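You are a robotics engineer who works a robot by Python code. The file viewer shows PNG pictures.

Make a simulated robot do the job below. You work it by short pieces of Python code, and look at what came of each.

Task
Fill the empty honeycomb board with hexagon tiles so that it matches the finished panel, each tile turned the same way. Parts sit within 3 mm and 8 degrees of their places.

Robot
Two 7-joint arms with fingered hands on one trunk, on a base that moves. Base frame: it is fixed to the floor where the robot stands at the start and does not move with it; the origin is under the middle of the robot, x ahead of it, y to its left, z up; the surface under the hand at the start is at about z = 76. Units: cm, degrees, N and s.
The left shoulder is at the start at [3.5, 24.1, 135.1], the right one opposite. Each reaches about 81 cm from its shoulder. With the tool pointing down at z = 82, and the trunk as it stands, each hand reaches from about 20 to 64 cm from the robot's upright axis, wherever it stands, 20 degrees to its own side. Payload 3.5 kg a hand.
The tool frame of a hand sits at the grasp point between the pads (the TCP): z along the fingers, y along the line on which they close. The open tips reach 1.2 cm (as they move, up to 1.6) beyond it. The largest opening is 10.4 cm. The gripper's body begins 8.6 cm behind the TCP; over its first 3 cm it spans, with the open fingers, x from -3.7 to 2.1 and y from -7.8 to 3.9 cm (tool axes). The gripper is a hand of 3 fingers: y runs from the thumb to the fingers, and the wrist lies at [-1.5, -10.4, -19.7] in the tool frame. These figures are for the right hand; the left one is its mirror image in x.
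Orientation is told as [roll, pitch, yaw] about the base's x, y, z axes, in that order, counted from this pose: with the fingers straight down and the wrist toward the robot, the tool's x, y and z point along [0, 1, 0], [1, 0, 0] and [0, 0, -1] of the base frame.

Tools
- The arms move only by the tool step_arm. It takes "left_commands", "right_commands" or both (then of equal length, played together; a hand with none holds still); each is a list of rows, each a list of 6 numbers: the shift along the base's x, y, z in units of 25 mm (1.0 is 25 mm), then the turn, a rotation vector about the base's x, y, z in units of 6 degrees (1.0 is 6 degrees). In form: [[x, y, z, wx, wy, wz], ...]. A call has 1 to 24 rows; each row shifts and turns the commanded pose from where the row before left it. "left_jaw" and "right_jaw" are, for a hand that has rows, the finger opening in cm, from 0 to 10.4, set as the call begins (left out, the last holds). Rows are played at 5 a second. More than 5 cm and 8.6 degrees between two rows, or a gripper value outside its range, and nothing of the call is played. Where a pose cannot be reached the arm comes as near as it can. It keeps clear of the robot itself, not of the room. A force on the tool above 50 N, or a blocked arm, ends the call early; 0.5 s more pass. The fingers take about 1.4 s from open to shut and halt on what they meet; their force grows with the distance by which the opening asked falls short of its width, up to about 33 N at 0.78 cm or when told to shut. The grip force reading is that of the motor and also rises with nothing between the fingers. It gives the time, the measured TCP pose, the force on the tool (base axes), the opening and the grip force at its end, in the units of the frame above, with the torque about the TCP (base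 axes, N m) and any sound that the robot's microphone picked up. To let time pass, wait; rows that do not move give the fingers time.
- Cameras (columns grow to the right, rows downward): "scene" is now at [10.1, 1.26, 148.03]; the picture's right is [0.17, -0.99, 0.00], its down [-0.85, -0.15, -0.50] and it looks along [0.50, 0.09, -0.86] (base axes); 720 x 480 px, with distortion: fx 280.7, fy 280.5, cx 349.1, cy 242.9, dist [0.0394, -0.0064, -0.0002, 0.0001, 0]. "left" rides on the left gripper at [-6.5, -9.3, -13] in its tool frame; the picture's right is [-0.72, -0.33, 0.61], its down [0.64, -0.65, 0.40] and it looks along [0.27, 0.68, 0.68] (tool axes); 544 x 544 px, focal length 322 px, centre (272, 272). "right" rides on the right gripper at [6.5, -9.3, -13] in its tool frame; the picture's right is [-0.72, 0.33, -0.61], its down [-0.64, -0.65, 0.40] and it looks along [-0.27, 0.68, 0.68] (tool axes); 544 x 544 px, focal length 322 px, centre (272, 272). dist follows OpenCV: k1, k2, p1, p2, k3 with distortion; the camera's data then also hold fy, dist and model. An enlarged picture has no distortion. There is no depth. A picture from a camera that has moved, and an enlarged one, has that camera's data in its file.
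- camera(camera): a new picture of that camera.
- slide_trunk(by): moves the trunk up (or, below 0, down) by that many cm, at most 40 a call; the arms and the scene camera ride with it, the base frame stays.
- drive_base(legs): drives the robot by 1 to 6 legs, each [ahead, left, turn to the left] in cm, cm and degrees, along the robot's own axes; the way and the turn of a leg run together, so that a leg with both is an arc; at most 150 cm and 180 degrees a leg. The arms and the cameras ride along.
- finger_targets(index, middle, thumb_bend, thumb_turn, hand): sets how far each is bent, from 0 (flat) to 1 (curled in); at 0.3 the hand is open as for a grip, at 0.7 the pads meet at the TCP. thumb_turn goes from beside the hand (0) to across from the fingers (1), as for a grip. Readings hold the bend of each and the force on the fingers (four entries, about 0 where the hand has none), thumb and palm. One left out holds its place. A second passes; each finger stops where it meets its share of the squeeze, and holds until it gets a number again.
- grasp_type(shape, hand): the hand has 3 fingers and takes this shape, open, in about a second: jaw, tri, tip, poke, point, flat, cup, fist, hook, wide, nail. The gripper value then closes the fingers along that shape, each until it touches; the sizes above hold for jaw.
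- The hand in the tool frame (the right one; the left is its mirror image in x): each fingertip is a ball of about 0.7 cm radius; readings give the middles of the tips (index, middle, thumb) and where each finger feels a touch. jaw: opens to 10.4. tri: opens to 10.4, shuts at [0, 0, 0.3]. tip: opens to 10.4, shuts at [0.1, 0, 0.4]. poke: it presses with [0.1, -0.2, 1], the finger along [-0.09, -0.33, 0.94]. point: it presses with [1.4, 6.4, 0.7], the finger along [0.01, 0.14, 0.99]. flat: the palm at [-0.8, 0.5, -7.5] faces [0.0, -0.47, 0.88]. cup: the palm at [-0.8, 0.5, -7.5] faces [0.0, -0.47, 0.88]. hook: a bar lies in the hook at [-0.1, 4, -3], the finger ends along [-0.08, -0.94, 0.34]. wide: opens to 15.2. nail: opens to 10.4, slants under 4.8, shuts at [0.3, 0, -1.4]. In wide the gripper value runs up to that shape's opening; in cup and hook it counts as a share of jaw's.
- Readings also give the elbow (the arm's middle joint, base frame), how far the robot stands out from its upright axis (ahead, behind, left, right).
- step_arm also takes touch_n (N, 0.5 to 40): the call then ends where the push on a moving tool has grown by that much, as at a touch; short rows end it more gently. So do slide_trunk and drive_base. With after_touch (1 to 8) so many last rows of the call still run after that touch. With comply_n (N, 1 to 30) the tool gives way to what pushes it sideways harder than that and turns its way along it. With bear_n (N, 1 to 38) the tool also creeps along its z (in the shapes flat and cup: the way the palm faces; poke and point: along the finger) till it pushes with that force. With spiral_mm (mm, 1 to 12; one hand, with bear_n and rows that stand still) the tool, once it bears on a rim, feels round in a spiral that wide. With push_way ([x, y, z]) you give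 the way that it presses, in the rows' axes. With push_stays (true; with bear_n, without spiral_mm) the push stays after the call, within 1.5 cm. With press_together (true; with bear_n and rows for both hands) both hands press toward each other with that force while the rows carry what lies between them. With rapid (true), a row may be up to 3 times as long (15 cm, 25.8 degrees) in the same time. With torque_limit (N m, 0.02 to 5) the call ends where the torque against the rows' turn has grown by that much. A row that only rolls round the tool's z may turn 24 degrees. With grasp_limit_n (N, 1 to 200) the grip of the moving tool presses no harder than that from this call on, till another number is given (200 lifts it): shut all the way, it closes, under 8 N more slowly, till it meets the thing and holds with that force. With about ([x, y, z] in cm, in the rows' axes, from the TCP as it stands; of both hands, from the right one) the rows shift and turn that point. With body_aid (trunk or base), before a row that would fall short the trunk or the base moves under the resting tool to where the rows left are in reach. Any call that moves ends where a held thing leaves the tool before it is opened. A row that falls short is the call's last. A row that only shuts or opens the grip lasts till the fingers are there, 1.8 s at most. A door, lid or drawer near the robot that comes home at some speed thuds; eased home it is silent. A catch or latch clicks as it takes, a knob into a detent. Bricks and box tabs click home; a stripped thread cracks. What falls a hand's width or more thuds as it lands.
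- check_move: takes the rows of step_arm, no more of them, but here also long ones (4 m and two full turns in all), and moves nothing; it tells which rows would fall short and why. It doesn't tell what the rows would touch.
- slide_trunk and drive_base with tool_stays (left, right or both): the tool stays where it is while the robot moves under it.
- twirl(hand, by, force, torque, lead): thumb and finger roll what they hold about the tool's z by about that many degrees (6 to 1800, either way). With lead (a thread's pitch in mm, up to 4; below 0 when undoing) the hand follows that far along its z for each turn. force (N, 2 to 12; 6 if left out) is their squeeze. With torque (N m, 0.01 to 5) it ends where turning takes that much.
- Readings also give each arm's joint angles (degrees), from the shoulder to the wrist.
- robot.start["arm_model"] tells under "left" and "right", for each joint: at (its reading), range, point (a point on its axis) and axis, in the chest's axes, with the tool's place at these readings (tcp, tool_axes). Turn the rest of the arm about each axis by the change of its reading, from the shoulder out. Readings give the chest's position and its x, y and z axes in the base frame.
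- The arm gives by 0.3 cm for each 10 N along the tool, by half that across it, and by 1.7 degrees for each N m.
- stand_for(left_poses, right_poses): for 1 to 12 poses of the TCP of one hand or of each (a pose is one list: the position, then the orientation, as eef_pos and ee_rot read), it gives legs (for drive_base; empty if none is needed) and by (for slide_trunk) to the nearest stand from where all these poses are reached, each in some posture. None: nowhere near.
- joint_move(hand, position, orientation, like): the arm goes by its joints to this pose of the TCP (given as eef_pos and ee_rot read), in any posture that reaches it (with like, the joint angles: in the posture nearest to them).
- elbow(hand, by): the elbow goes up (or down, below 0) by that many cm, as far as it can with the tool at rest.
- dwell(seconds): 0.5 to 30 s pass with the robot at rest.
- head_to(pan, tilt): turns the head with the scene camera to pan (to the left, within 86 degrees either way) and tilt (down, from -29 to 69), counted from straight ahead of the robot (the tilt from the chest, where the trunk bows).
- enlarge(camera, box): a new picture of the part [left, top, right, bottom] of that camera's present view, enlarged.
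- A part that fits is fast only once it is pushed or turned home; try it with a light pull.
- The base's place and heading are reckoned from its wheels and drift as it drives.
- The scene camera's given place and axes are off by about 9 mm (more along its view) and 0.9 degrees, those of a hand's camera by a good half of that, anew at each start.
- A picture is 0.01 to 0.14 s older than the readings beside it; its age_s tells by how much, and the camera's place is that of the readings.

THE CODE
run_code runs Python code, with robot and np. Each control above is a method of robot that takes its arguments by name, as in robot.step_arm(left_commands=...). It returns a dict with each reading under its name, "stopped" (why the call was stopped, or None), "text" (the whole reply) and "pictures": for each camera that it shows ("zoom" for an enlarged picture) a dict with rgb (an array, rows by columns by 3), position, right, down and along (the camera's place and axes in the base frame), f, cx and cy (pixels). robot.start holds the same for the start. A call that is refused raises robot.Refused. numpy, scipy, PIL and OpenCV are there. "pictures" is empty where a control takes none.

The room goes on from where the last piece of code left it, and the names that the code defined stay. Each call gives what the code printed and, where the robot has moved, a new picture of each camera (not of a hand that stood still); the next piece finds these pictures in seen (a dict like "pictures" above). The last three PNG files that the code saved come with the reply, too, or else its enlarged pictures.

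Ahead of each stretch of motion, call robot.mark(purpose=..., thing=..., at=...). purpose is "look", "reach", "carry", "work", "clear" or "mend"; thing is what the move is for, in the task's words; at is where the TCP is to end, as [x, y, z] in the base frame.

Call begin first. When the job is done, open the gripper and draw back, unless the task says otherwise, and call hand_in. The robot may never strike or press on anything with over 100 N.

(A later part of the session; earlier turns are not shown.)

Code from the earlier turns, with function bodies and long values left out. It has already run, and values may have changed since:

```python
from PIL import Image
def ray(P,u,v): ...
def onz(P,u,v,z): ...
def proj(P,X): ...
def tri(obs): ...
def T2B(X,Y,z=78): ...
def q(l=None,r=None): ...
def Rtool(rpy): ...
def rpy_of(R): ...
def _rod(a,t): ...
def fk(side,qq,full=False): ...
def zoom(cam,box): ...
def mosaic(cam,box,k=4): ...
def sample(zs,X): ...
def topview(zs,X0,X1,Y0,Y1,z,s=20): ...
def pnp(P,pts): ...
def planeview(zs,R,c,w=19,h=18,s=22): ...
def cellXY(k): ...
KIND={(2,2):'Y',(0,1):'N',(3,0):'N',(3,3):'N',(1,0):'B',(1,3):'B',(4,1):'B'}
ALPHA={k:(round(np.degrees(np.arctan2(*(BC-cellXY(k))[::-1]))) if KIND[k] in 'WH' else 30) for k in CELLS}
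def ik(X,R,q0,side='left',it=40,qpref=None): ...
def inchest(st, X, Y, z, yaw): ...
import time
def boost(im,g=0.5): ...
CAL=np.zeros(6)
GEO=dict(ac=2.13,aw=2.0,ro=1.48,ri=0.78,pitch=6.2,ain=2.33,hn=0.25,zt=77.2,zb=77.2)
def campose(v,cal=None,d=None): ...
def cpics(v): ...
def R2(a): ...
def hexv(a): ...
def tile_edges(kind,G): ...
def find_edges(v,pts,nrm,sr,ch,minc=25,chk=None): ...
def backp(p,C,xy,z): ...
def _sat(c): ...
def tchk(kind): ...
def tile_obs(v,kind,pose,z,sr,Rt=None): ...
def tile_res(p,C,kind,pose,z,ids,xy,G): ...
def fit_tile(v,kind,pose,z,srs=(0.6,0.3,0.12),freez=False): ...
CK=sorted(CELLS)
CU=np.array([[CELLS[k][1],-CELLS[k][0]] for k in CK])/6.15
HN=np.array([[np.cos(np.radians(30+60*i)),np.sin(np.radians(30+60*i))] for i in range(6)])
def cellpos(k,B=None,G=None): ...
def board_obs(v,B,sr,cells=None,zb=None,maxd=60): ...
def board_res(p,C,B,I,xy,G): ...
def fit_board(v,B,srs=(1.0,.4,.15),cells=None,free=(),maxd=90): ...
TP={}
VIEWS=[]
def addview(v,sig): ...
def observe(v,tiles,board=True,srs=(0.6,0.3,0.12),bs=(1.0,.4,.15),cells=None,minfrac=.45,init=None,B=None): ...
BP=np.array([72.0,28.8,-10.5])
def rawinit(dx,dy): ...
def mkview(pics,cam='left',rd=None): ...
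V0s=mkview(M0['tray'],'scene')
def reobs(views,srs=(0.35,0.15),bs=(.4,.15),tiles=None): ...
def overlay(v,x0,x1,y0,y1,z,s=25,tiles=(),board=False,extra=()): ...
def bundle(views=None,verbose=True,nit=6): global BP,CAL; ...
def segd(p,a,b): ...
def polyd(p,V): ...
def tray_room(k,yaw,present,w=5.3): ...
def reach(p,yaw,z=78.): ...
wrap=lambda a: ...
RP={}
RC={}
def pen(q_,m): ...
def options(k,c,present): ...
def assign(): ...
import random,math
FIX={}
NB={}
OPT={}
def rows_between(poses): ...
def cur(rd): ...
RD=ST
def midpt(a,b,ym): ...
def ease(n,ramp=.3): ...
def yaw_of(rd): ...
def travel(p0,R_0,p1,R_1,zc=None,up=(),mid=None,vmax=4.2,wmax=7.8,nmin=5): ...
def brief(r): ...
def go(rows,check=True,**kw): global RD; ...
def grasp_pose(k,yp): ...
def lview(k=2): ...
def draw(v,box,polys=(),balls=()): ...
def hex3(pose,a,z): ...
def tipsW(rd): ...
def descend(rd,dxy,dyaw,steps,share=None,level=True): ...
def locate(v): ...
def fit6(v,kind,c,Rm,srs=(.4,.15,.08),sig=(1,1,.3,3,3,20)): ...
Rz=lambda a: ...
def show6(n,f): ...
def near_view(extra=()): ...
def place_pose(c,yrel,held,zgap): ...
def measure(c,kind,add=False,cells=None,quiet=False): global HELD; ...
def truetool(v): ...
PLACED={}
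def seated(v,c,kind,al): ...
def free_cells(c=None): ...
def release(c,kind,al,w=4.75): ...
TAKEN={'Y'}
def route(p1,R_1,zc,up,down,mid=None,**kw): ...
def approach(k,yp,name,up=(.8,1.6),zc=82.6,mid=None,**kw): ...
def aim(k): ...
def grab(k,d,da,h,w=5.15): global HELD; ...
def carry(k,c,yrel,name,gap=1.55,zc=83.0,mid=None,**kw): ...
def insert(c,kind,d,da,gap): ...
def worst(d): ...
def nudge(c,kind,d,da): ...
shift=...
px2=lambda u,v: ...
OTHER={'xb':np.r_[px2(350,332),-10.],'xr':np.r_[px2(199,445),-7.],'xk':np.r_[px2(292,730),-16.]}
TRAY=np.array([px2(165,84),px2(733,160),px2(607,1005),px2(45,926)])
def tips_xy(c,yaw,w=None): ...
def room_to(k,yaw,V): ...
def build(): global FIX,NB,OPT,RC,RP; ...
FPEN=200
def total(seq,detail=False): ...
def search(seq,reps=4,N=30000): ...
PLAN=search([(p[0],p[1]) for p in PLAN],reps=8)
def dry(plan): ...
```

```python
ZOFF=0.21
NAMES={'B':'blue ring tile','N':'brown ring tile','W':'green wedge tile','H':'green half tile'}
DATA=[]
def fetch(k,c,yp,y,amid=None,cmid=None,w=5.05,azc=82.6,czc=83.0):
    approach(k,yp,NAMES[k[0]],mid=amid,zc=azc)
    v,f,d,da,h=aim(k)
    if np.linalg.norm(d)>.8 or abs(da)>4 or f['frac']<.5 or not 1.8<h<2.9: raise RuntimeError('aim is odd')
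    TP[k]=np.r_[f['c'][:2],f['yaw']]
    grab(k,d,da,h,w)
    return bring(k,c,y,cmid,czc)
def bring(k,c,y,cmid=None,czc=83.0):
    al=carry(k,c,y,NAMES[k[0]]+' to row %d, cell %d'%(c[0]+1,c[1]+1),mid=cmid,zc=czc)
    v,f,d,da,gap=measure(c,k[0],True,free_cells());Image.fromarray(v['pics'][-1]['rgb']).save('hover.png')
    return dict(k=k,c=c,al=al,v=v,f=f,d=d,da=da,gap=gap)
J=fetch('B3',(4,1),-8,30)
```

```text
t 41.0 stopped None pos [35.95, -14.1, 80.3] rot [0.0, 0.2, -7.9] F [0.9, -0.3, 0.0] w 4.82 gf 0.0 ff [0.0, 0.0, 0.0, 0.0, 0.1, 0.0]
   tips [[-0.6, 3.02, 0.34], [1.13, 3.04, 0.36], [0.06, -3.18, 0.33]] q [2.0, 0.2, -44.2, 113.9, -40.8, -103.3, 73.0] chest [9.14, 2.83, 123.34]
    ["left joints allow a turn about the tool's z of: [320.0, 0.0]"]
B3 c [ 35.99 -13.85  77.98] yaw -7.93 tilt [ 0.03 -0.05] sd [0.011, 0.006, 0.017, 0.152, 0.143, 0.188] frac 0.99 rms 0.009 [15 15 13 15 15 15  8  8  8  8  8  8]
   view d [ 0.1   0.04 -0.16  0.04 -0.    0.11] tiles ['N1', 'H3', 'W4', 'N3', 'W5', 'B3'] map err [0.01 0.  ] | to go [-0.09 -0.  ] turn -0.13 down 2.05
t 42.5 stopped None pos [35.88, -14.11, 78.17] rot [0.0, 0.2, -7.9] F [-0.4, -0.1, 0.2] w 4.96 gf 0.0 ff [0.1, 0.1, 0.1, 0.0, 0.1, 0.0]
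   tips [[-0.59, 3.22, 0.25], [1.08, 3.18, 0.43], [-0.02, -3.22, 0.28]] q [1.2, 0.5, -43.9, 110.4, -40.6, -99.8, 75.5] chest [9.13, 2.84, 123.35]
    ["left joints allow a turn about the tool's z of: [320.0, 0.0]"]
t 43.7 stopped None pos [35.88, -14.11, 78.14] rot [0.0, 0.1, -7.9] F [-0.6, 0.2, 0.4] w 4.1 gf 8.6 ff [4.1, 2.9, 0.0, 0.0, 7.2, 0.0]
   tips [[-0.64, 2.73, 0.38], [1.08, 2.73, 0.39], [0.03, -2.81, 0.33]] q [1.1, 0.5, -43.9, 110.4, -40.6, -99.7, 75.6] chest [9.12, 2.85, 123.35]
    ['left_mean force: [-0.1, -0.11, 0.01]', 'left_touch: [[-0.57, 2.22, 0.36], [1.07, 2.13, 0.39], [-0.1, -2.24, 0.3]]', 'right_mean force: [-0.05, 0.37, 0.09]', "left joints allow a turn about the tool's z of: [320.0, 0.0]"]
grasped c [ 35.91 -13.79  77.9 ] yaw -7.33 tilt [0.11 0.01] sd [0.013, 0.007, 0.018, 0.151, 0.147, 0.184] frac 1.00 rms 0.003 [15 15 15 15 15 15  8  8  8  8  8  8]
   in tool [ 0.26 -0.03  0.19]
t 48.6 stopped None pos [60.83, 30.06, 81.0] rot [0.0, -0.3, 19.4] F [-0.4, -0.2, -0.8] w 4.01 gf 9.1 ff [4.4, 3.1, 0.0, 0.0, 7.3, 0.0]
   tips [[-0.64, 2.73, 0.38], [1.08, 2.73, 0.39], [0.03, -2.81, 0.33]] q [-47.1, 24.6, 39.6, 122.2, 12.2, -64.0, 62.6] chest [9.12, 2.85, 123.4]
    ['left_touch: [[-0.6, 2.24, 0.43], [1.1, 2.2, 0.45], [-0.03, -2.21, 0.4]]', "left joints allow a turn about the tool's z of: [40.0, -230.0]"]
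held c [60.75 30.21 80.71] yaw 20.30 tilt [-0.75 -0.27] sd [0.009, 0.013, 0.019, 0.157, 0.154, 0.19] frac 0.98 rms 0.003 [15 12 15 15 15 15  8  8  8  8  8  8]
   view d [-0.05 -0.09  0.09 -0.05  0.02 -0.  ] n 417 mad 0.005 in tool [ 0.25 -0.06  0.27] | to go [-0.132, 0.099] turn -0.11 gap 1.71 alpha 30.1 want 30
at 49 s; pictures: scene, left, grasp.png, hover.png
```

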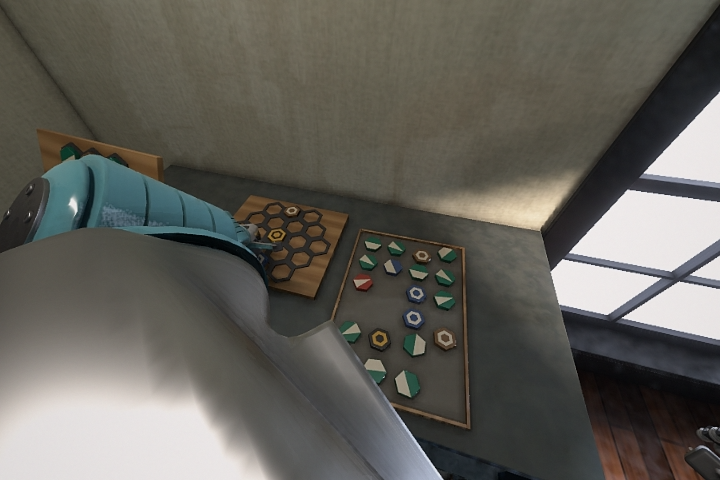

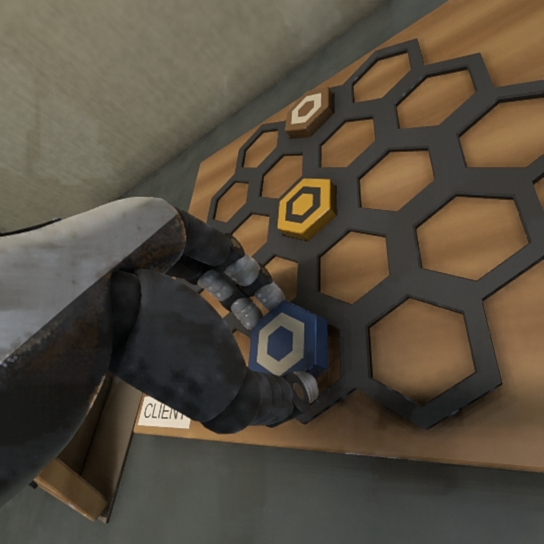

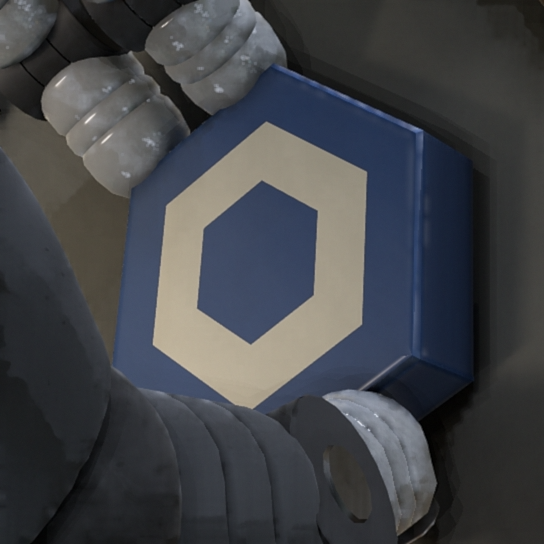

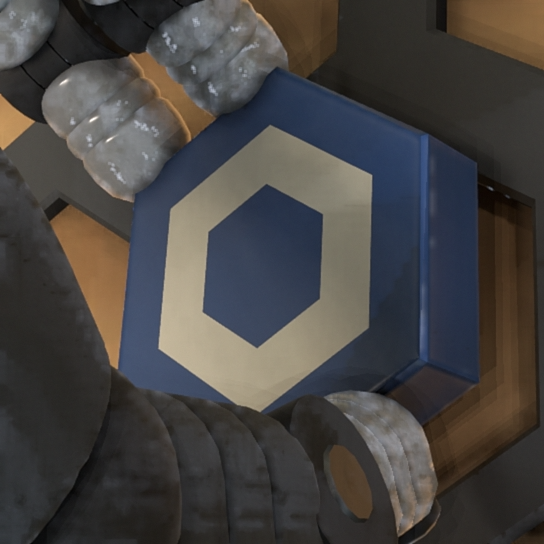

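```python
ZOFF=0.18
def insert(c,kind,d,da,gap):
    h=gap-.58;steps=list(np.array([.12,.28,.36,.24])*h)+[.11,.1,.09,.09,.09,.09,.09]
    go(descend(RD,d,da,steps,share=[.7,.3],level=False),touch_n=1.8)
    return measure(c,kind,False,free_cells())
def setdown(J,ff=(0,0),tol=.125):
    k,c=J['k'],J['c']
    if np.linalg.norm(J['d'])>.9 or abs(J['da'])>4 or not 1.2<J['gap']<2.2: raise RuntimeError('hover is odd')
    v,f,d,da,gap=insert(c,k[0],J['d']+np.array(ff),J['da'],J['gap'])
    DATA.append((k,c,J['d'].copy(),np.array(ff),J['da'],-d-np.array(ff),gap));print('extra',-d-np.array(ff),'worst %.3f'%worst(d))
    J.update(v=v,f=f,d=d,da=da,gap=gap);Image.fromarray(v['pics'][-1]['rgb']).save('in.png')
    if (worst(d)<tol and gap<.44) or gap<.27: J['rel']=release(c,k[0],J['al']);return True
    print('NOT RELEASED');return False
setdown(J)
```

```text
t 51.0 stopped stopped in row 10 (left hand): the force on the tool changed by as much as was asked; the commanded pose now lies on the row's line, as far along as the tool got pos [60.55, 30.07, 79.55] rot [0.0, -0.3, 19.5] F [-0.5, 0.1, 1.1] w 3.78 gf 9.2 ff [4.5, 3.3, 0.1, 0.0, 7.7, 0.0]
   tips [[-0.64, 2.73, 0.38], [1.04, 2.72, 0.57], [0.03, -2.81, 0.33]] q [-46.0, 23.6, 37.9, 119.9, 10.4, -61.8, 62.4] chest [9.11, 2.84, 123.4]
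    ['left_touch: [[-0.63, 2.15, 0.4], [1.07, 2.19, 0.5], [0.05, -2.18, 0.38]]', "left joints allow a turn about the tool's z of: [40.0, -220.0]", "stopped in row 10 (left hand): the force on the tool changed by as much as was asked; the commanded pose now lies on the row's line, as far along as the tool got"]
held c [60.58 30.33 79.14] yaw 19.78 tilt [-0.8   0.02] sd [0.01, 0.014, 0.02, 0.163, 0.161, 0.194] frac 0.93 rms 0.003 [15 10 10 15 15 15  8  8  8  8  8  8]
   view d [ 0.05  0.06  0.1   0.01  0.05 -0.05] n 405 mad 0.005 in tool [ 0.24 -0.04  0.32] | to go [0.041, -0.014] turn 0.41 gap 0.13 alpha 29.6 want 30
extra [-0.04  0.01] worst 0.040
t 52.3 stopped None pos [60.55, 30.07, 79.54] rot [0.0, -0.3, 19.5] F [0.3, 0.1, -0.4] w 4.73 gf 0.1 ff [0.0, 0.0, 0.0, 0.0, 0.0, 0.0]
   tips [[-0.61, 3.07, 0.42], [1.1, 3.05, 0.4], [0.02, -3.23, 0.31]] q [-46.0, 23.6, 37.9, 119.9, 10.4, -61.7, 62.4] chest [9.12, 2.85, 123.4]
    ['left_mean force: [0.0, 0.07, 0.28]', 'right_mean force: [-0.11, 0.15, 0.02]', "left joints allow a turn about the tool's z of: [40.0, -220.0]"]
seated (4, 1) B off [-0.04  0.02] dz 0.09 tilt [0.06 0.03] turn err -0.4 frac 1.00 sd z 0.02
at 52 s; pictures: scene, left, in.png, rel.png
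```

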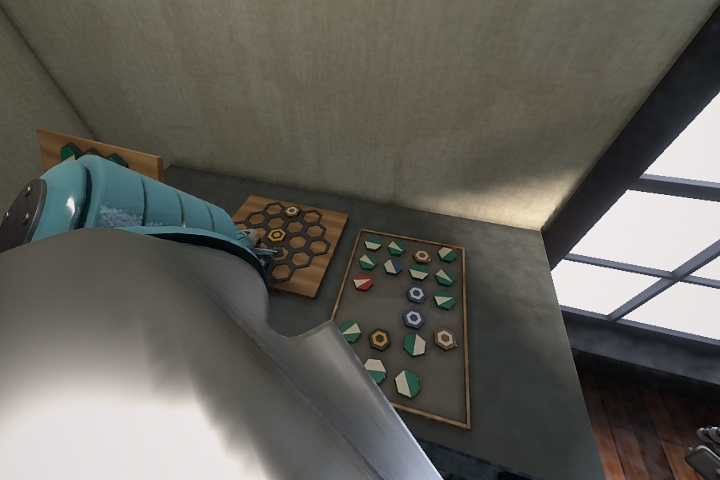

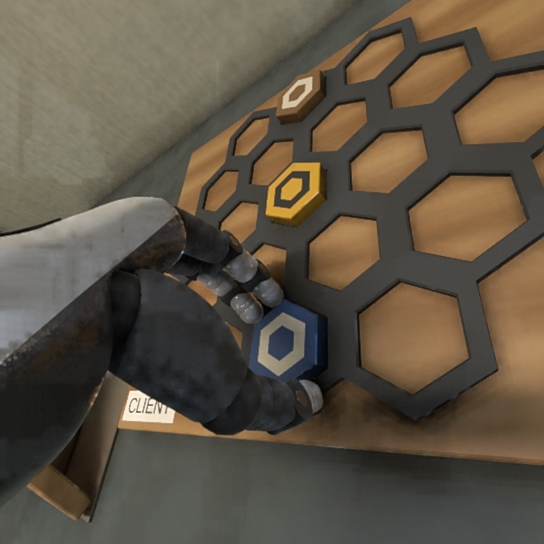

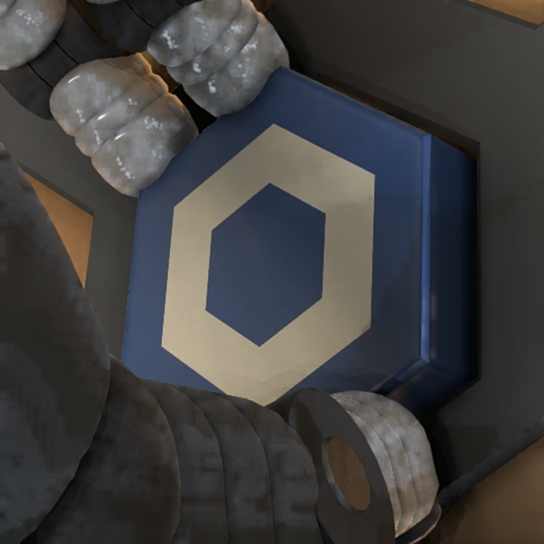

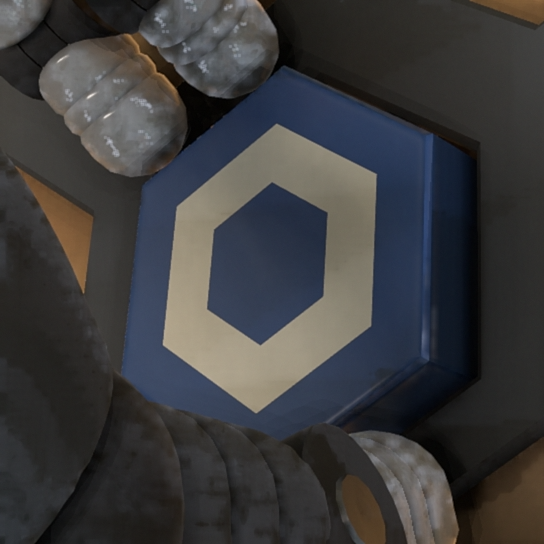

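```python
ZOFF=0.19
def setdown(J,ff=(0,0),tol=.125,w=None):
    k,c=J['k'],J['c']
    if np.linalg.norm(J['d'])>.9 or abs(J['da'])>4 or not 1.2<J['gap']<2.2: raise RuntimeError('hover is odd')
    v,f,d,da,gap=insert(c,k[0],J['d']+np.array(ff),J['da'],J['gap'])
    DATA.append((k,c,J['d'].copy(),np.array(ff),J['da'],-d-np.array(ff),gap));print('extra',-d-np.array(ff),'worst %.3f'%worst(d))
    J.update(v=v,f=f,d=d,da=da,gap=gap);Image.fromarray(v['pics'][-1]['rgb']).save('in.png')
    nb=any(np.linalg.norm(cellpos(j)-cellpos(c)+GEO['pitch']*(R2(yaw_of(RD))@[1,0]))<1 for j in PLACED)
    if (worst(d)<tol and gap<.44) or gap<.27: J['rel']=release(c,k[0],J['al'],w or (4.6 if nb else 4.75));return True
    print('NOT RELEASED');return False
J=fetch('W5',(3,1),-1,30)
```

```text
t 56.0 stopped None pos [45.57, 4.9, 80.51] rot [0.1, -0.1, -1.3] F [0.9, 1.1, -0.8] w 4.7 gf 0.1 ff [0.0, 0.1, 0.1, 0.0, 0.0, 0.0]
   tips [[-0.61, 3.07, 0.42], [1.1, 3.05, 0.4], [0.02, -3.23, 0.31]] q [-27.4, 17.5, -13.8, 138.5, -28.2, -87.9, 67.5] chest [9.12, 2.85, 123.37]
    ["left joints allow a turn about the tool's z of: [90.0, -40.0]"]
W5 c [45.52  5.02 77.93] yaw -61.35 tilt [0.11 0.05] sd [0.023, 0.011, 0.035, 0.267, 0.26, 0.172] frac 0.96 rms 0.001 [22 38 36]
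   view d [ 0.07 -0.03 -0.07  0.15  0.05 -0.02] tiles ['H1', 'N1', 'H3', 'B1', 'W4', 'B2', 'W5', 'W6', 'H5'] map err [0.03 0.01] | to go [-0.11 -0.03] turn -0.10 down 2.37
t 57.5 stopped None pos [45.52, 4.86, 78.08] rot [0.1, -0.1, -1.3] F [-0.6, -0.7, -0.5] w 4.96 gf 0.0 ff [0.1, 0.0, 0.0, 0.0, 0.1, 0.1]
   tips [[-0.55, 3.18, 0.4], [1.05, 3.21, 0.37], [0.02, -3.26, 0.35]] q [-27.9, 17.2, -13.9, 133.8, -28.9, -83.4, 69.9] chest [9.13, 2.84, 123.37]
    ["left joints allow a turn about the tool's z of: [90.0, -40.0]"]
t 58.7 stopped None pos [45.51, 4.86, 78.08] rot [0.1, -0.1, -1.3] F [0.2, -0.2, 0.2] w 4.05 gf 8.9 ff [5.4, 2.2, 0.1, 0.0, 7.7, 0.0]
   tips [[-0.62, 2.57, 0.42], [1.14, 2.68, 0.3], [-0.02, -2.81, 0.3]] q [-27.9, 17.2, -13.9, 133.8, -28.9, -83.3, 69.9] chest [9.13, 2.85, 123.37]
    ['left_mean force: [0.19, -0.12, -0.18]', 'left_touch: [[-0.6, 2.21, 0.34], [1.17, 2.19, 0.34], [0.05, -2.26, 0.26]]', 'right_mean force: [0.36, -0.03, 0.12]', "left joints allow a turn about the tool's z of: [90.0, -40.0]"]
grasped c [45.73  5.15 77.98] yaw -60.96 tilt [0.54 0.39] sd [0.03, 0.014, 0.039, 0.405, 0.294, 0.267] frac 1.00 rms 0.001 [22 39 39]
   in tool [ 0.22 -0.01  0.09]
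t 62.5 stopped None pos [66.43, 32.11, 80.56] rot [-0.3, 0.3, 19.5] F [0.6, 0.4, -0.1] w 3.99 gf 8.7 ff [5.7, 2.1, 0.1, 0.1, 7.8, 0.0]
   tips [[-0.62, 2.57, 0.42], [1.14, 2.68, 0.3], [-0.02, -2.81, 0.3]] q [-42.8, 32.5, 41.7, 109.9, 19.8, -60.4, 58.6] chest [9.12, 2.86, 123.42]
    ['left_touch: [[-0.57, 2.02, 0.39], [1.1, 2.1, 0.33], [0.0, -2.34, 0.29]]', "left joints allow a turn about the tool's z of: [40.0, -80.0]"]
held c [66.35 32.27 80.41] yaw -40.77 tilt [1.48 0.03] sd [0.023, 0.023, 0.039, 0.429, 0.287, 0.263] frac 1.00 rms 0.001 [22 39 39]
   view d [ 0.1   0.07  0.07 -0.05  0.05 -0.11] n 312 mad 0.005 in tool [ 0.2  -0.04  0.13] | to go [0.119, 0.18] turn 0.95 gap 1.40 alpha -31.0 want -30
at 63 s; pictures: scene, left, grasp.png, hover.png
```

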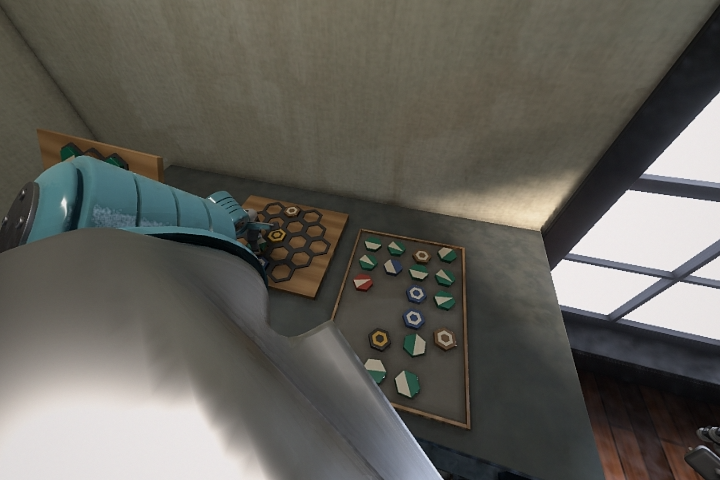

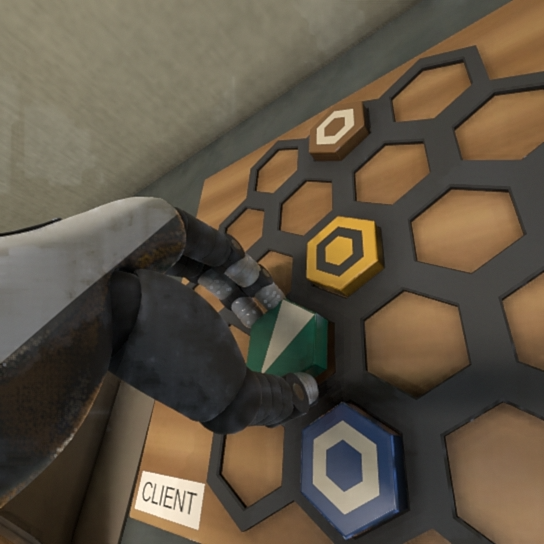

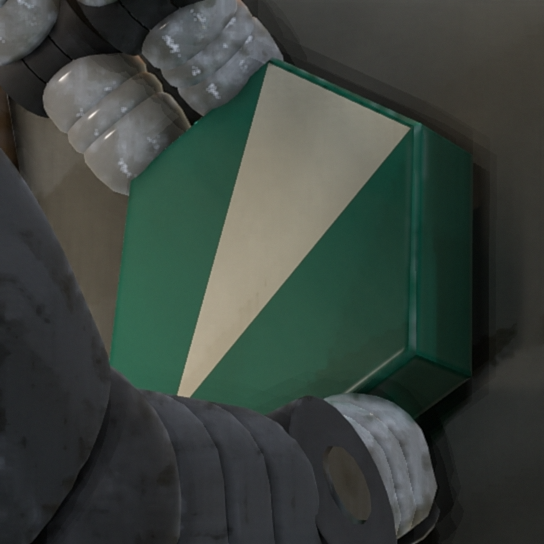

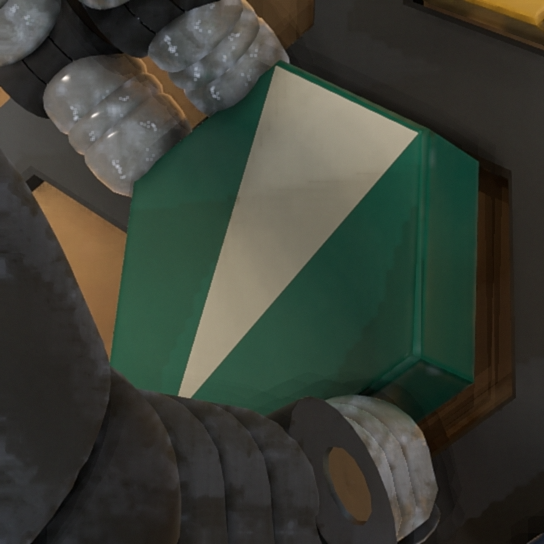

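```python
setdown(J)
```

```text
t 65.2 stopped stopped in row 11 (left hand): the force on the tool changed by as much as was asked; the commanded pose now lies on the row's line, as far along as the tool got pos [66.34, 32.31, 79.46] rot [-0.3, 0.3, 20.2] F [0.7, 0.1, 0.6] w 3.99 gf 9.4 ff [6.5, 2.4, 0.0, 0.0, 7.7, 0.0]
   tips [[-0.62, 2.57, 0.42], [1.14, 2.68, 0.3], [-0.02, -2.81, 0.3]] q [-41.5, 31.8, 40.4, 108.0, 18.3, -59.4, 59.0] chest [9.12, 2.85, 123.41]
    ['left_touch: [[-0.65, 2.21, 0.39], [1.12, 2.11, 0.26], [0.01, -2.33, 0.32]]', "left joints allow a turn about the tool's z of: [40.0, -190.0]", "stopped in row 11 (left hand): the force on the tool changed by as much as was asked; the commanded pose now lies on the row's line, as far along as the tool got"]
held c [66.33 32.49 79.29] yaw -39.88 tilt [1.38 0.47] sd [0.023, 0.024, 0.039, 0.423, 0.283, 0.261] frac 1.00 rms 0.001 [22 39 39]
   view d [ 0.07  0.03  0.06 -0.   -0.   -0.02] n 308 mad 0.005 in tool [ 0.2  -0.03  0.13] | to go [0.142, -0.024] turn 0.06 gap 0.28 alpha -30.1 want -30
extra [-0.14  0.02] worst 0.125
NOT RELEASED
at 65 s; pictures: scene, left, in.png
```

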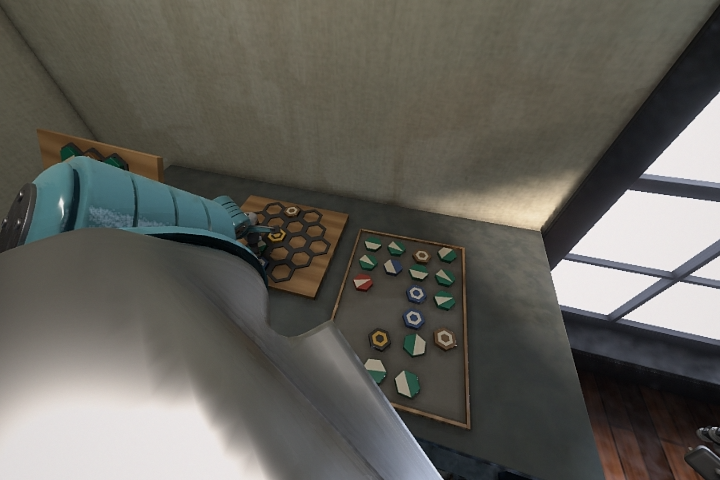

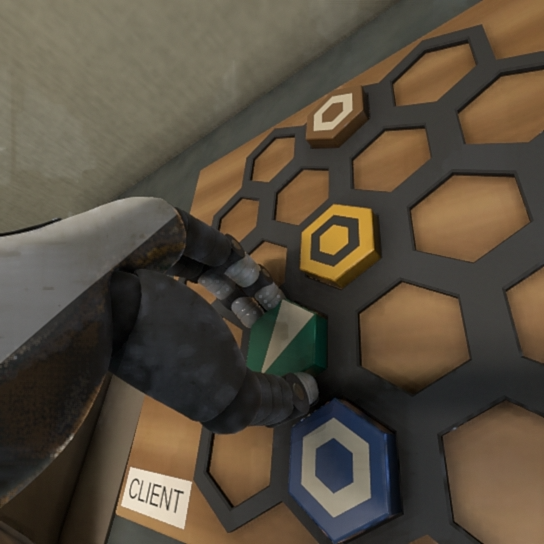

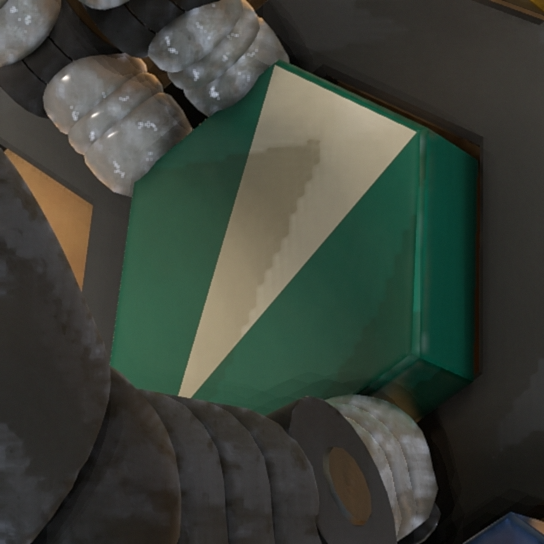

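```python
J['rel']=release((3,1),'W',J['al'],4.6)
```

```text
t 66.3 stopped None pos [66.34, 32.31, 79.46] rot [-0.3, 0.3, 20.2] F [0.5, 0.1, 0.1] w 4.5 gf 0.1 ff [0.4, 0.0, 0.0, 0.0, 0.0, 0.0]
   tips [[-0.64, 2.89, 0.41], [1.07, 2.9, 0.28], [0.01, -3.1, 0.29]] q [-41.5, 31.8, 40.4, 108.0, 18.3, -59.4, 59.0] chest [9.11, 2.85, 123.42]
    ['left_mean force: [-0.01, -0.12, 0.5]', 'left_touch: [[-1.0, 3.02, 1.2], -, -]', 'right_mean force: [-0.03, -0.14, -0.16]', "left joints allow a turn about the tool's z of: [40.0, -190.0]"]
seated (3, 1) W off [-0.05  0.04] dz 0.24 tilt [3.56 1.14] turn err -0.4 frac 1.00 sd z 0.04
at 66 s; pictures: scene, left, rel.png
```

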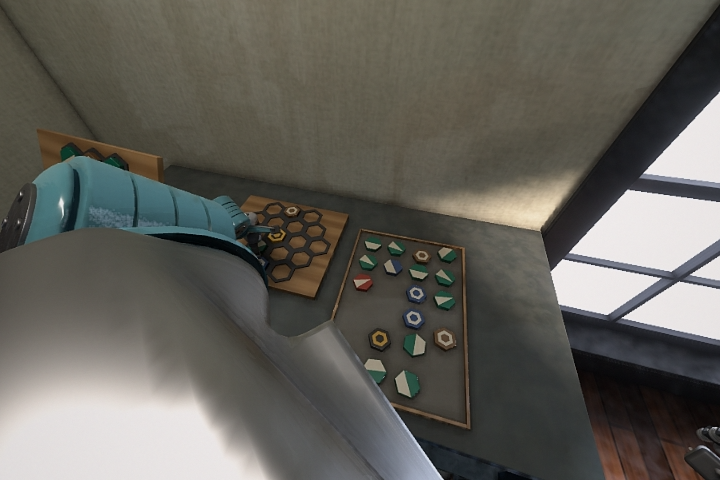

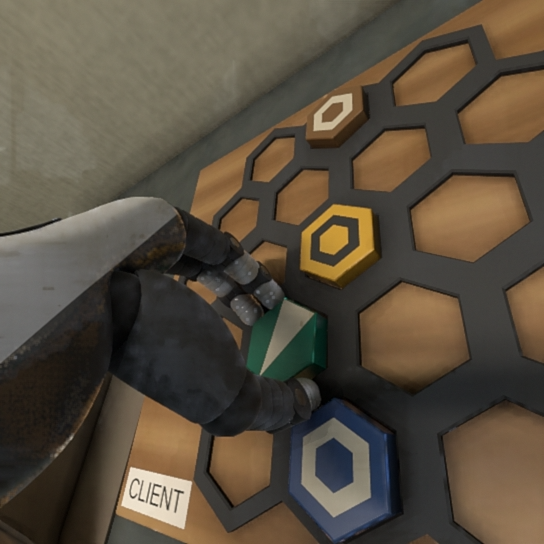

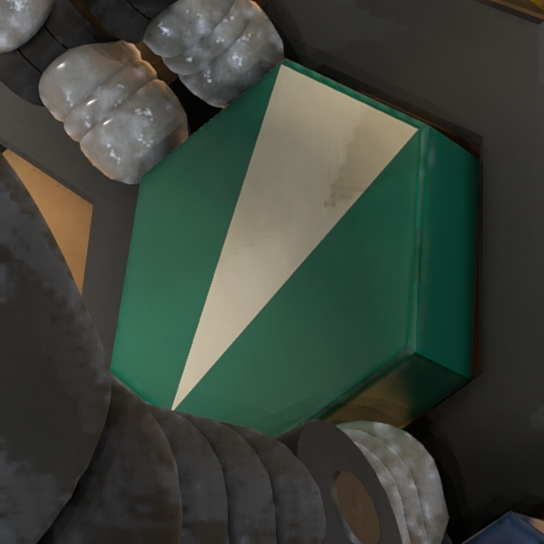

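```python
def look_seat(c):
    v=near_view();v['cells']=free_cells(c);observe(v,[],True,bs=(.4,.15),cells=v['cells']);locate(v)
    f=seated(v,c,*PLACED[c]);p,R=truetool(v);print('   in tool',R.T@(f['c']-p));Image.fromarray(v['pics'][-1]['rgb']).save('rel.png');return v,f
v,f=J['rel'];p,R=truetool(v);print(R.T@(f['c']-p))
ey=R2(yaw_of(RD))@[1,0]
robot.mark(purpose='mend',thing='green wedge tile on the cell bevel',at=[float(a) for a in p+np.r_[ey*.25,.08]])
go([[float(ey[0]*s/2.5),float(ey[1]*s/2.5),z/2.5,0,0,0] for s,z in [(.2,.08),(.2,0),(.13,0),(0,0),(-.28,0)]],touch_n=4)
v,f=look_seat((3,1))
```

```text
[0.18 0.03 0.18]
t 67.8 stopped None pos [66.72, 32.34, 79.52] rot [-0.4, 0.3, 20.2] F [0.1, 0.3, -0.3] w 4.61 gf 0.0 ff [0.0, 0.0, 0.1, 0.0, 0.1, 0.0]
   tips [[-0.59, 2.97, 0.38], [1.07, 2.9, 0.28], [0.01, -3.1, 0.29]] q [-41.2, 32.3, 40.5, 107.5, 18.6, -59.4, 58.7] chest [9.11, 2.85, 123.42]
    ["left joints allow a turn about the tool's z of: [40.0, -190.0]"]
seated (3, 1) W off [0.1  0.07] dz 0.03 tilt [ 0.05 -0.03] turn err 0.1 frac 1.00 sd z 0.04
   in tool [ 0.26 -0.15  0.47]
at 68 s; pictures: scene, left, rel.png
```

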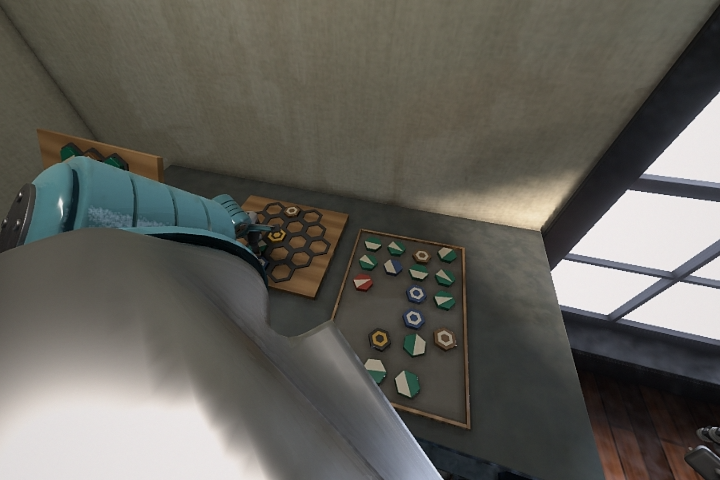

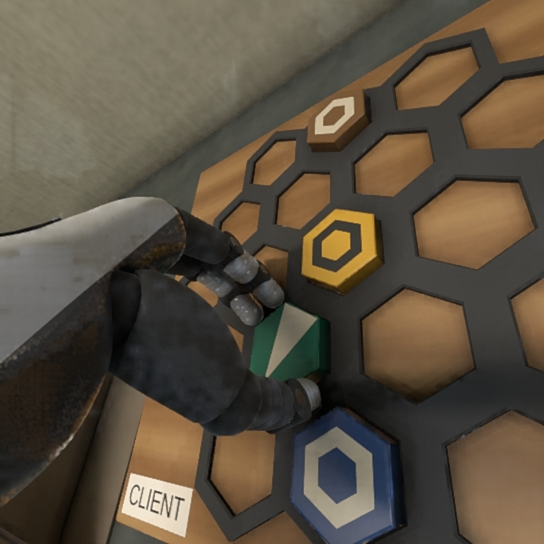

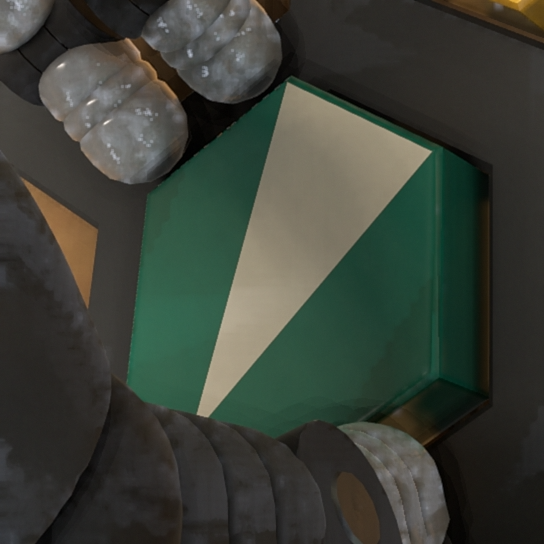

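```python
J=fetch('H4',(4,0),-41,30)
```

```text
t 71.9 stopped None pos [44.01, -9.14, 80.16] rot [0.4, -0.1, -40.9] F [-0.5, -0.7, 1.0] w 4.59 gf 0.0 ff [0.0, 0.0, 0.0, 0.0, 0.1, 0.0]
   tips [[-0.59, 2.97, 0.38], [1.07, 2.9, 0.28], [0.01, -3.1, 0.29]] q [-4.6, 23.7, -29.0, 127.9, -11.5, -79.9, 45.2] chest [9.0, 2.8, 123.5]
    ["left joints allow a turn about the tool's z of: [290.0, -50.0]"]
H4 c [44.16 -9.05 77.92] yaw -101.43 tilt [ 0.1 -0.1] sd [0.016, 0.003, 0.022, 0.264, 0.149, 0.087] frac 0.95 rms 0.001 [21 20 17 43]
   view d [-0.02  0.   -0.02 -0.02  0.02  0.06] tiles ['N3', 'H4', 'H6'] map err [ 0.06 -0.01] | to go [ 0.04 -0.07] turn -0.62 down 2.19
t 73.3 stopped None pos [43.84, -9.25, 78.25] rot [0.1, 0.1, -41.8] F [0.2, -1.0, 0.1] w 4.98 gf 0.1 ff [0.0, 0.0, 0.1, 0.1, 0.0, 0.0]
   tips [[-0.65, 3.21, 0.44], [1.02, 3.17, 0.45], [0.01, -3.31, 0.33]] q [-5.4, 24.0, -29.1, 124.3, -11.2, -75.2, 45.7] chest [9.0, 2.79, 123.5]
    ["left joints allow a turn about the tool's z of: [290.0, -50.0]"]
t 74.6 stopped None pos [43.87, -9.16, 78.22] rot [0.1, 0.1, -41.8] F [0.3, 0.6, 0.6] w 4.05 gf 8.8 ff [6.0, 2.1, 0.0, 0.0, 8.2, 0.1]
   tips [[-0.62, 2.66, 0.4], [1.03, 2.7, 0.34], [-0.05, -2.7, 0.29]] q [-5.5, 24.0, -29.1, 124.2, -11.3, -74.9, 45.7] chest [9.0, 2.79, 123.5]
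    ['left_mean force: [-0.31, -0.24, 0.21]', 'left_touch: [[-0.61, 2.19, 0.39], [1.09, 2.2, 0.29], [-0.04, -2.17, 0.35]]', 'right_mean force: [0.09, -0.13, -0.14]', "left joints allow a turn about the tool's z of: [290.0, -50.0]"]
grasped c [44.23 -8.89 77.92] yaw -101.47 tilt [0.11 0.  ] sd [0.017, 0.003, 0.021, 0.49, 0.228, 0.092] frac 0.82 rms 0.001 [21 20  3 43]
   in tool [0.31 0.02 0.24]
t 79.3 stopped None pos [61.77, 36.03, 80.86] rot [0.2, -0.1, 19.9] F [-0.5, 0.1, -0.5] w 4.02 gf 8.8 ff [5.6, 2.7, 0.0, 0.1, 8.1, 0.0]
   tips [[-0.59, 2.53, 0.41], [1.03, 2.7, 0.34], [0.05, -2.84, 0.4]] q [-50.3, 23.9, 46.9, 114.5, 20.6, -55.8, 54.3] chest [9.06, 2.99, 123.31]
    ['left_touch: [[-0.59, 2.19, 0.38], [1.11, 2.25, 0.33], [0.14, -2.15, 0.34]]', "left joints allow a turn about the tool's z of: [30.0, -220.0]"]
held c [61.76 36.28 80.51] yaw -40.96 tilt [ 0.34 -0.54] sd [0.011, 0.014, 0.021, 0.381, 0.42, 0.094] frac 0.81 rms 0.001 [21 21  1 43]
   view d [ 0.05  0.04  0.1   0.04 -0.03 -0.04] n 309 mad 0.005 in tool [0.32 0.   0.27] | to go [-0.062, 0.118] turn 1.14 gap 1.50 alpha -31.1 want -30
at 79 s; pictures: scene, left, grasp.png, hover.png
```

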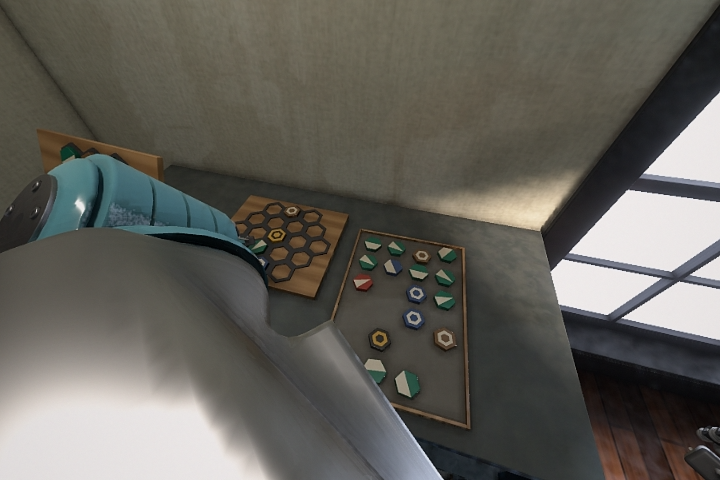

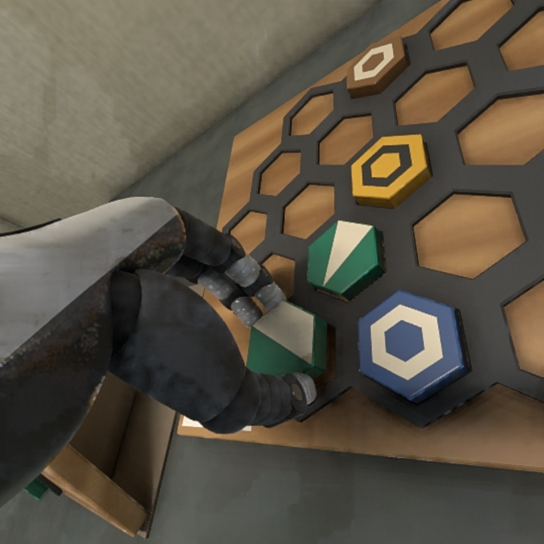

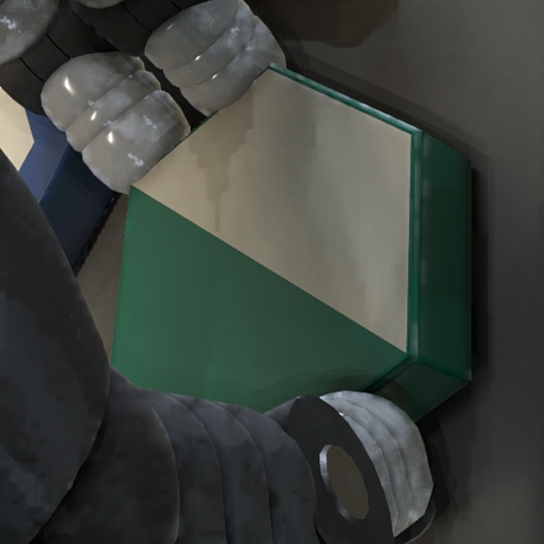

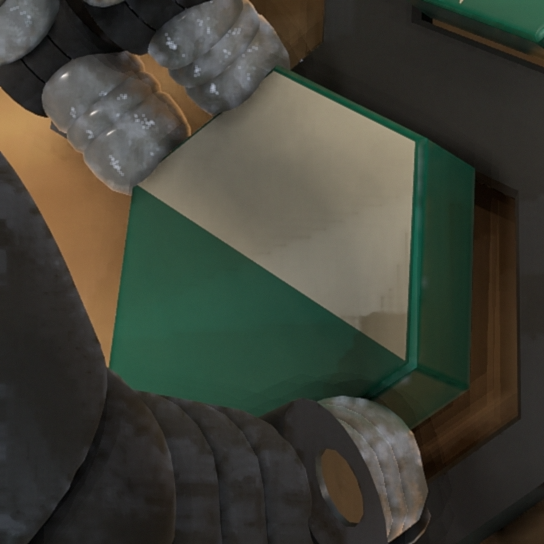

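```python
setdown(J,ff=(.1,0),tol=.09)
```

```text
t 82.0 stopped stopped in row 11 (left hand): the force on the tool changed by as much as was asked; the commanded pose now lies on the row's line, as far along as the tool got pos [61.68, 36.18, 79.24] rot [-0.2, 0.0, 20.8] F [0.4, 0.2, 0.9] w 4.02 gf 8.7 ff [6.7, 2.3, 0.1, 0.0, 7.9, 0.1]
   tips [[-0.59, 2.53, 0.41], [1.03, 2.7, 0.34], [-0.02, -2.8, 0.35]] q [-48.7, 23.1, 45.6, 112.2, 19.1, -54.2, 54.5] chest [9.05, 2.98, 123.31]
    ['left_touch: [[-0.66, 2.28, 0.42], [1.13, 2.18, 0.21], [0.0, -2.14, 0.27]]', "left joints allow a turn about the tool's z of: [30.0, -210.0]", "stopped in row 11 (left hand): the force on the tool changed by as much as was asked; the commanded pose now lies on the row's line, as far along as the tool got"]
held c [61.7  36.43 79.13] yaw -39.26 tilt [ 0.35 -0.18] sd [0.01, 0.013, 0.021, 0.311, 0.391, 0.091] frac 0.89 rms 0.001 [21 21  9 43]
   view d [ 0.04 -0.01 -0.02  0.06  0.01  0.04] n 290 mad 0.006 in tool [ 0.27 -0.    0.27] | to go [-0.005, -0.023] turn -0.56 gap 0.13 alpha -29.4 want -30
extra [-0.1   0.02] worst 0.024
t 83.2 stopped None pos [61.75, 36.01, 79.4] rot [-0.2, 0.0, 20.8] F [0.3, 0.1, 0.1] w 4.57 gf 0.1 ff [0.2, 0.0, 0.0, 0.0, 0.0, 0.1]
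   tips [[-0.59, 2.97, 0.39], [1.1, 3.03, 0.38], [-0.05, -3.04, 0.34]] q [-48.6, 23.1, 45.5, 112.3, 19.1, -54.4, 54.5] chest [9.05, 2.98, 123.31]
    ['left_mean force: [0.11, 0.19, 0.53]', 'right_mean force: [0.02, -0.1, 0.07]', "left joints allow a turn about the tool's z of: [30.0, -210.0]"]
seated (4, 0) H off [-0.    0.02] dz 0.03 tilt [0.   0.13] turn err -0.0 frac 0.97 sd z 0.02
at 83 s; pictures: scene, left, in.png, rel.png
```

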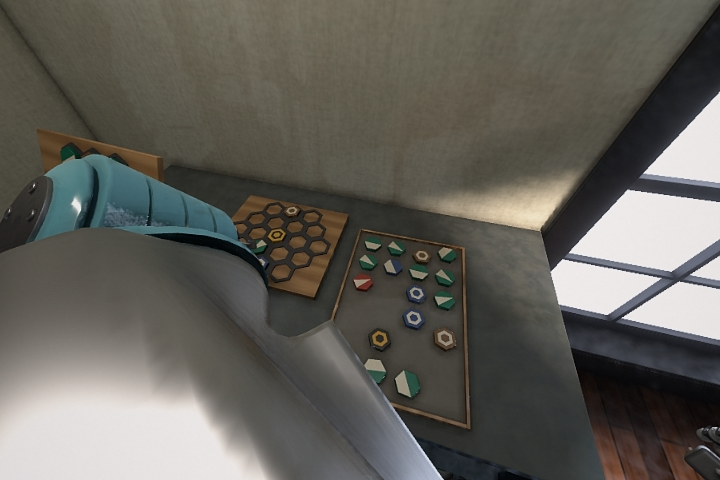

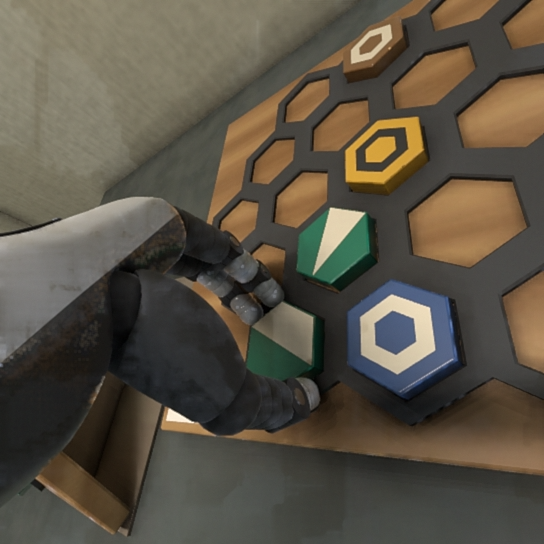

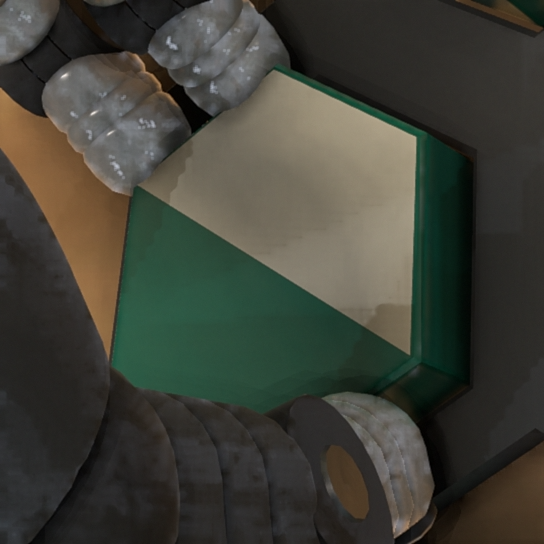

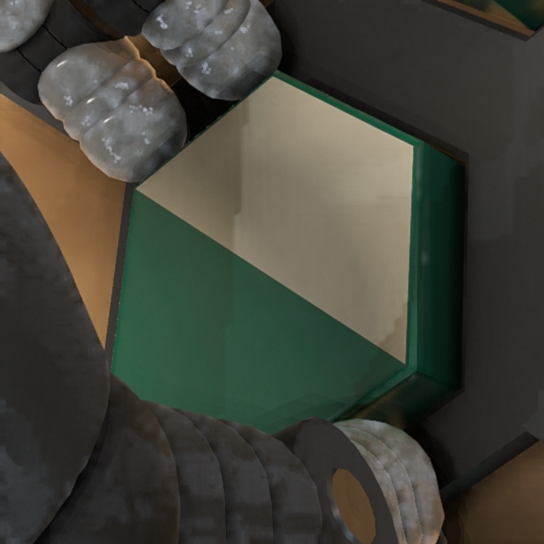

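```python
GEO.update(aout=3.09,ht=.4);GK=['ac','aw','ww','ro','ri','pitch','ain','hn','aout','ht','zt','zb']
OUTER=[(i,j) for i in range(19) for j in range(6) if np.linalg.norm(CU-CU[i]-HN[j],axis=1).min()>.1]
def board_obs(v,B,sr,cells=None,zb=None,maxd=60):
    p,C=campose(v);zb=GEO['zb'];P=[];N=[];I=[]
    cand=[(CK.index(k),j,0) for k in (CK if cells is None else cells) for j in range(6)]+[(i,j,1) for i,j in OUTER]
    for i,j,o in cand:
        c=cellpos(CK[i],B)
        if np.linalg.norm(np.r_[c,zb]-p)>maxd: continue
        n=R2(B[2])@HN[j];m=c+n*(GEO['aout'] if o else GEO['ain']);tn=((m-p[:2])@n)/(p[2]-zb)
        if abs(tn)<0.12: continue
        up=(tn>0) if o else (tn<0)
        for t in np.linspace(-.9,.9,6)*(1.4 if o else 1):
            P.append(np.r_[m+t*np.array([-n[1],n[0]]),zb+(GEO['ht' if o else 'hn'] if up else 0)]);N.append(np.r_[n if o else -n,0]);I.append((i,j,up,o))
    P=np.array(P);N=np.array(N);I=np.array(I,int);keep=np.ones(len(P),bool)
    for k in v.get('filled',()):   # drop what a placed tile hides
        for z in (.5,.9,1.3):
            Q=p+(P-p)*((zb+z-p[2])/(P[:,2]-p[2]))[:,None]
            keep&=(((Q[:,:2]-cellpos(k,B))@R2(B[2]))@HN.T).max(1)>2.45
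    P,N,I=P[keep],N[keep],I[keep]
    ok,xy=find_edges(v,P,N,sr,(1,0,-.5),15,lambda h,l:(h[:,0]>h[:,2]*1.35)&(l[:,0]<h[:,0]*.75))
    return I[ok],xy[ok]
def board_res(p,C,B,I,xy,G):
    o=I[:,3]==1
    Q=(backp(p,C,xy,G['zb']+np.where(o,G['ht'],G['hn'])*I[:,2])[:,:2]-B[:2])@R2(B[2])-CU[I[:,0]]*G['pitch']
    return (Q*HN[I[:,1]]).sum(1)-np.where(o,G['aout'],G['ain'])
for v in VIEWS:
    if v['Bo'] is not None:
        v['filled']=[k for k in CK if v.get('cells') is not None and k not in v['cells']]
        v['Bo']=board_obs(v,BP,.2,v.get('cells'),maxd=90)
_nv=near_view
def near_view():
    v=_nv();v['filled']=list(PLACED);return v
t0=time.time();bundle(nit=3);print(time.time()-t0)
for v in VIEWS:
    if v['Bo'] is not None:
        e=board_res(*campose(v),BP,*v['Bo'],GEO);o=v['Bo'][0][:,3]==1;print(v['cam'],(~o).sum(),o.sum(),np.round([np.median(np.abs(e[~o])),np.median(np.abs(e[o])),np.mean(np.abs(e)>.05)],3).tolist())
```

```text
it 2 cost 453.9 CAL [-0.08 -0.28 -0.02 -0.15 -0.16 -0.28] +- [0.08 0.08 0.08 0.07 0.06 0.08]
{'ac': 2.116, 'aw': 2.123, 'ww': 1.224, 'ro': 1.505, 'ri': 0.843, 'pitch': 6.192, 'ain': 2.264, 'hn': 0.322, 'aout': 3.101, 'ht': 0.387, 'zt': 77.979, 'zb': 77.768} sd z [0.06 0.06] BP [71.22 28.42 -9.81] [0.09 0.11 0.1 ]
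   left [ 0.06  0.05  0.01  0.09  0.03 -0.05] 9 0
   left [-0.15 -0.02 -0.08 -0.11  0.08 -0.07] 0 212
   left [ 0.06  0.05 -0.14  0.02  0.01  0.08] 6 0
   left [-0.08 -0.09  0.07 -0.04  0.01  0.02] 0 488
   left [ 0.03 -0.03 -0.05  0.14  0.06 -0.04] 9 0
   left [ 0.08  0.06  0.05 -0.04  0.04 -0.08] 0 385
   left [-0.02 -0.01 -0.01 -0.01  0.    0.05] 3 0
   left [ 0.02  0.04  0.07  0.05 -0.05 -0.01] 0 359
3.5552361011505127
left 532 102 [0.011, 0.01, 0.002]
scene 526 108 [0.004, 0.006, 0.0]
left 109 25 [0.013, 0.006, 0.075]
left 341 64 [0.004, 0.005, 0.035]
left 341 63 [0.005, 0.005, 0.047]
left 338 67 [0.005, 0.005, 0.047]
left 179 33 [0.006, 0.006, 0.08]
left 419 69 [0.005, 0.007, 0.016]
left 315 70 [0.005, 0.006, 0.023]
left 307 52 [0.004, 0.004, 0.019]
at 83 s; pictures: none, as the robot has not moved
```

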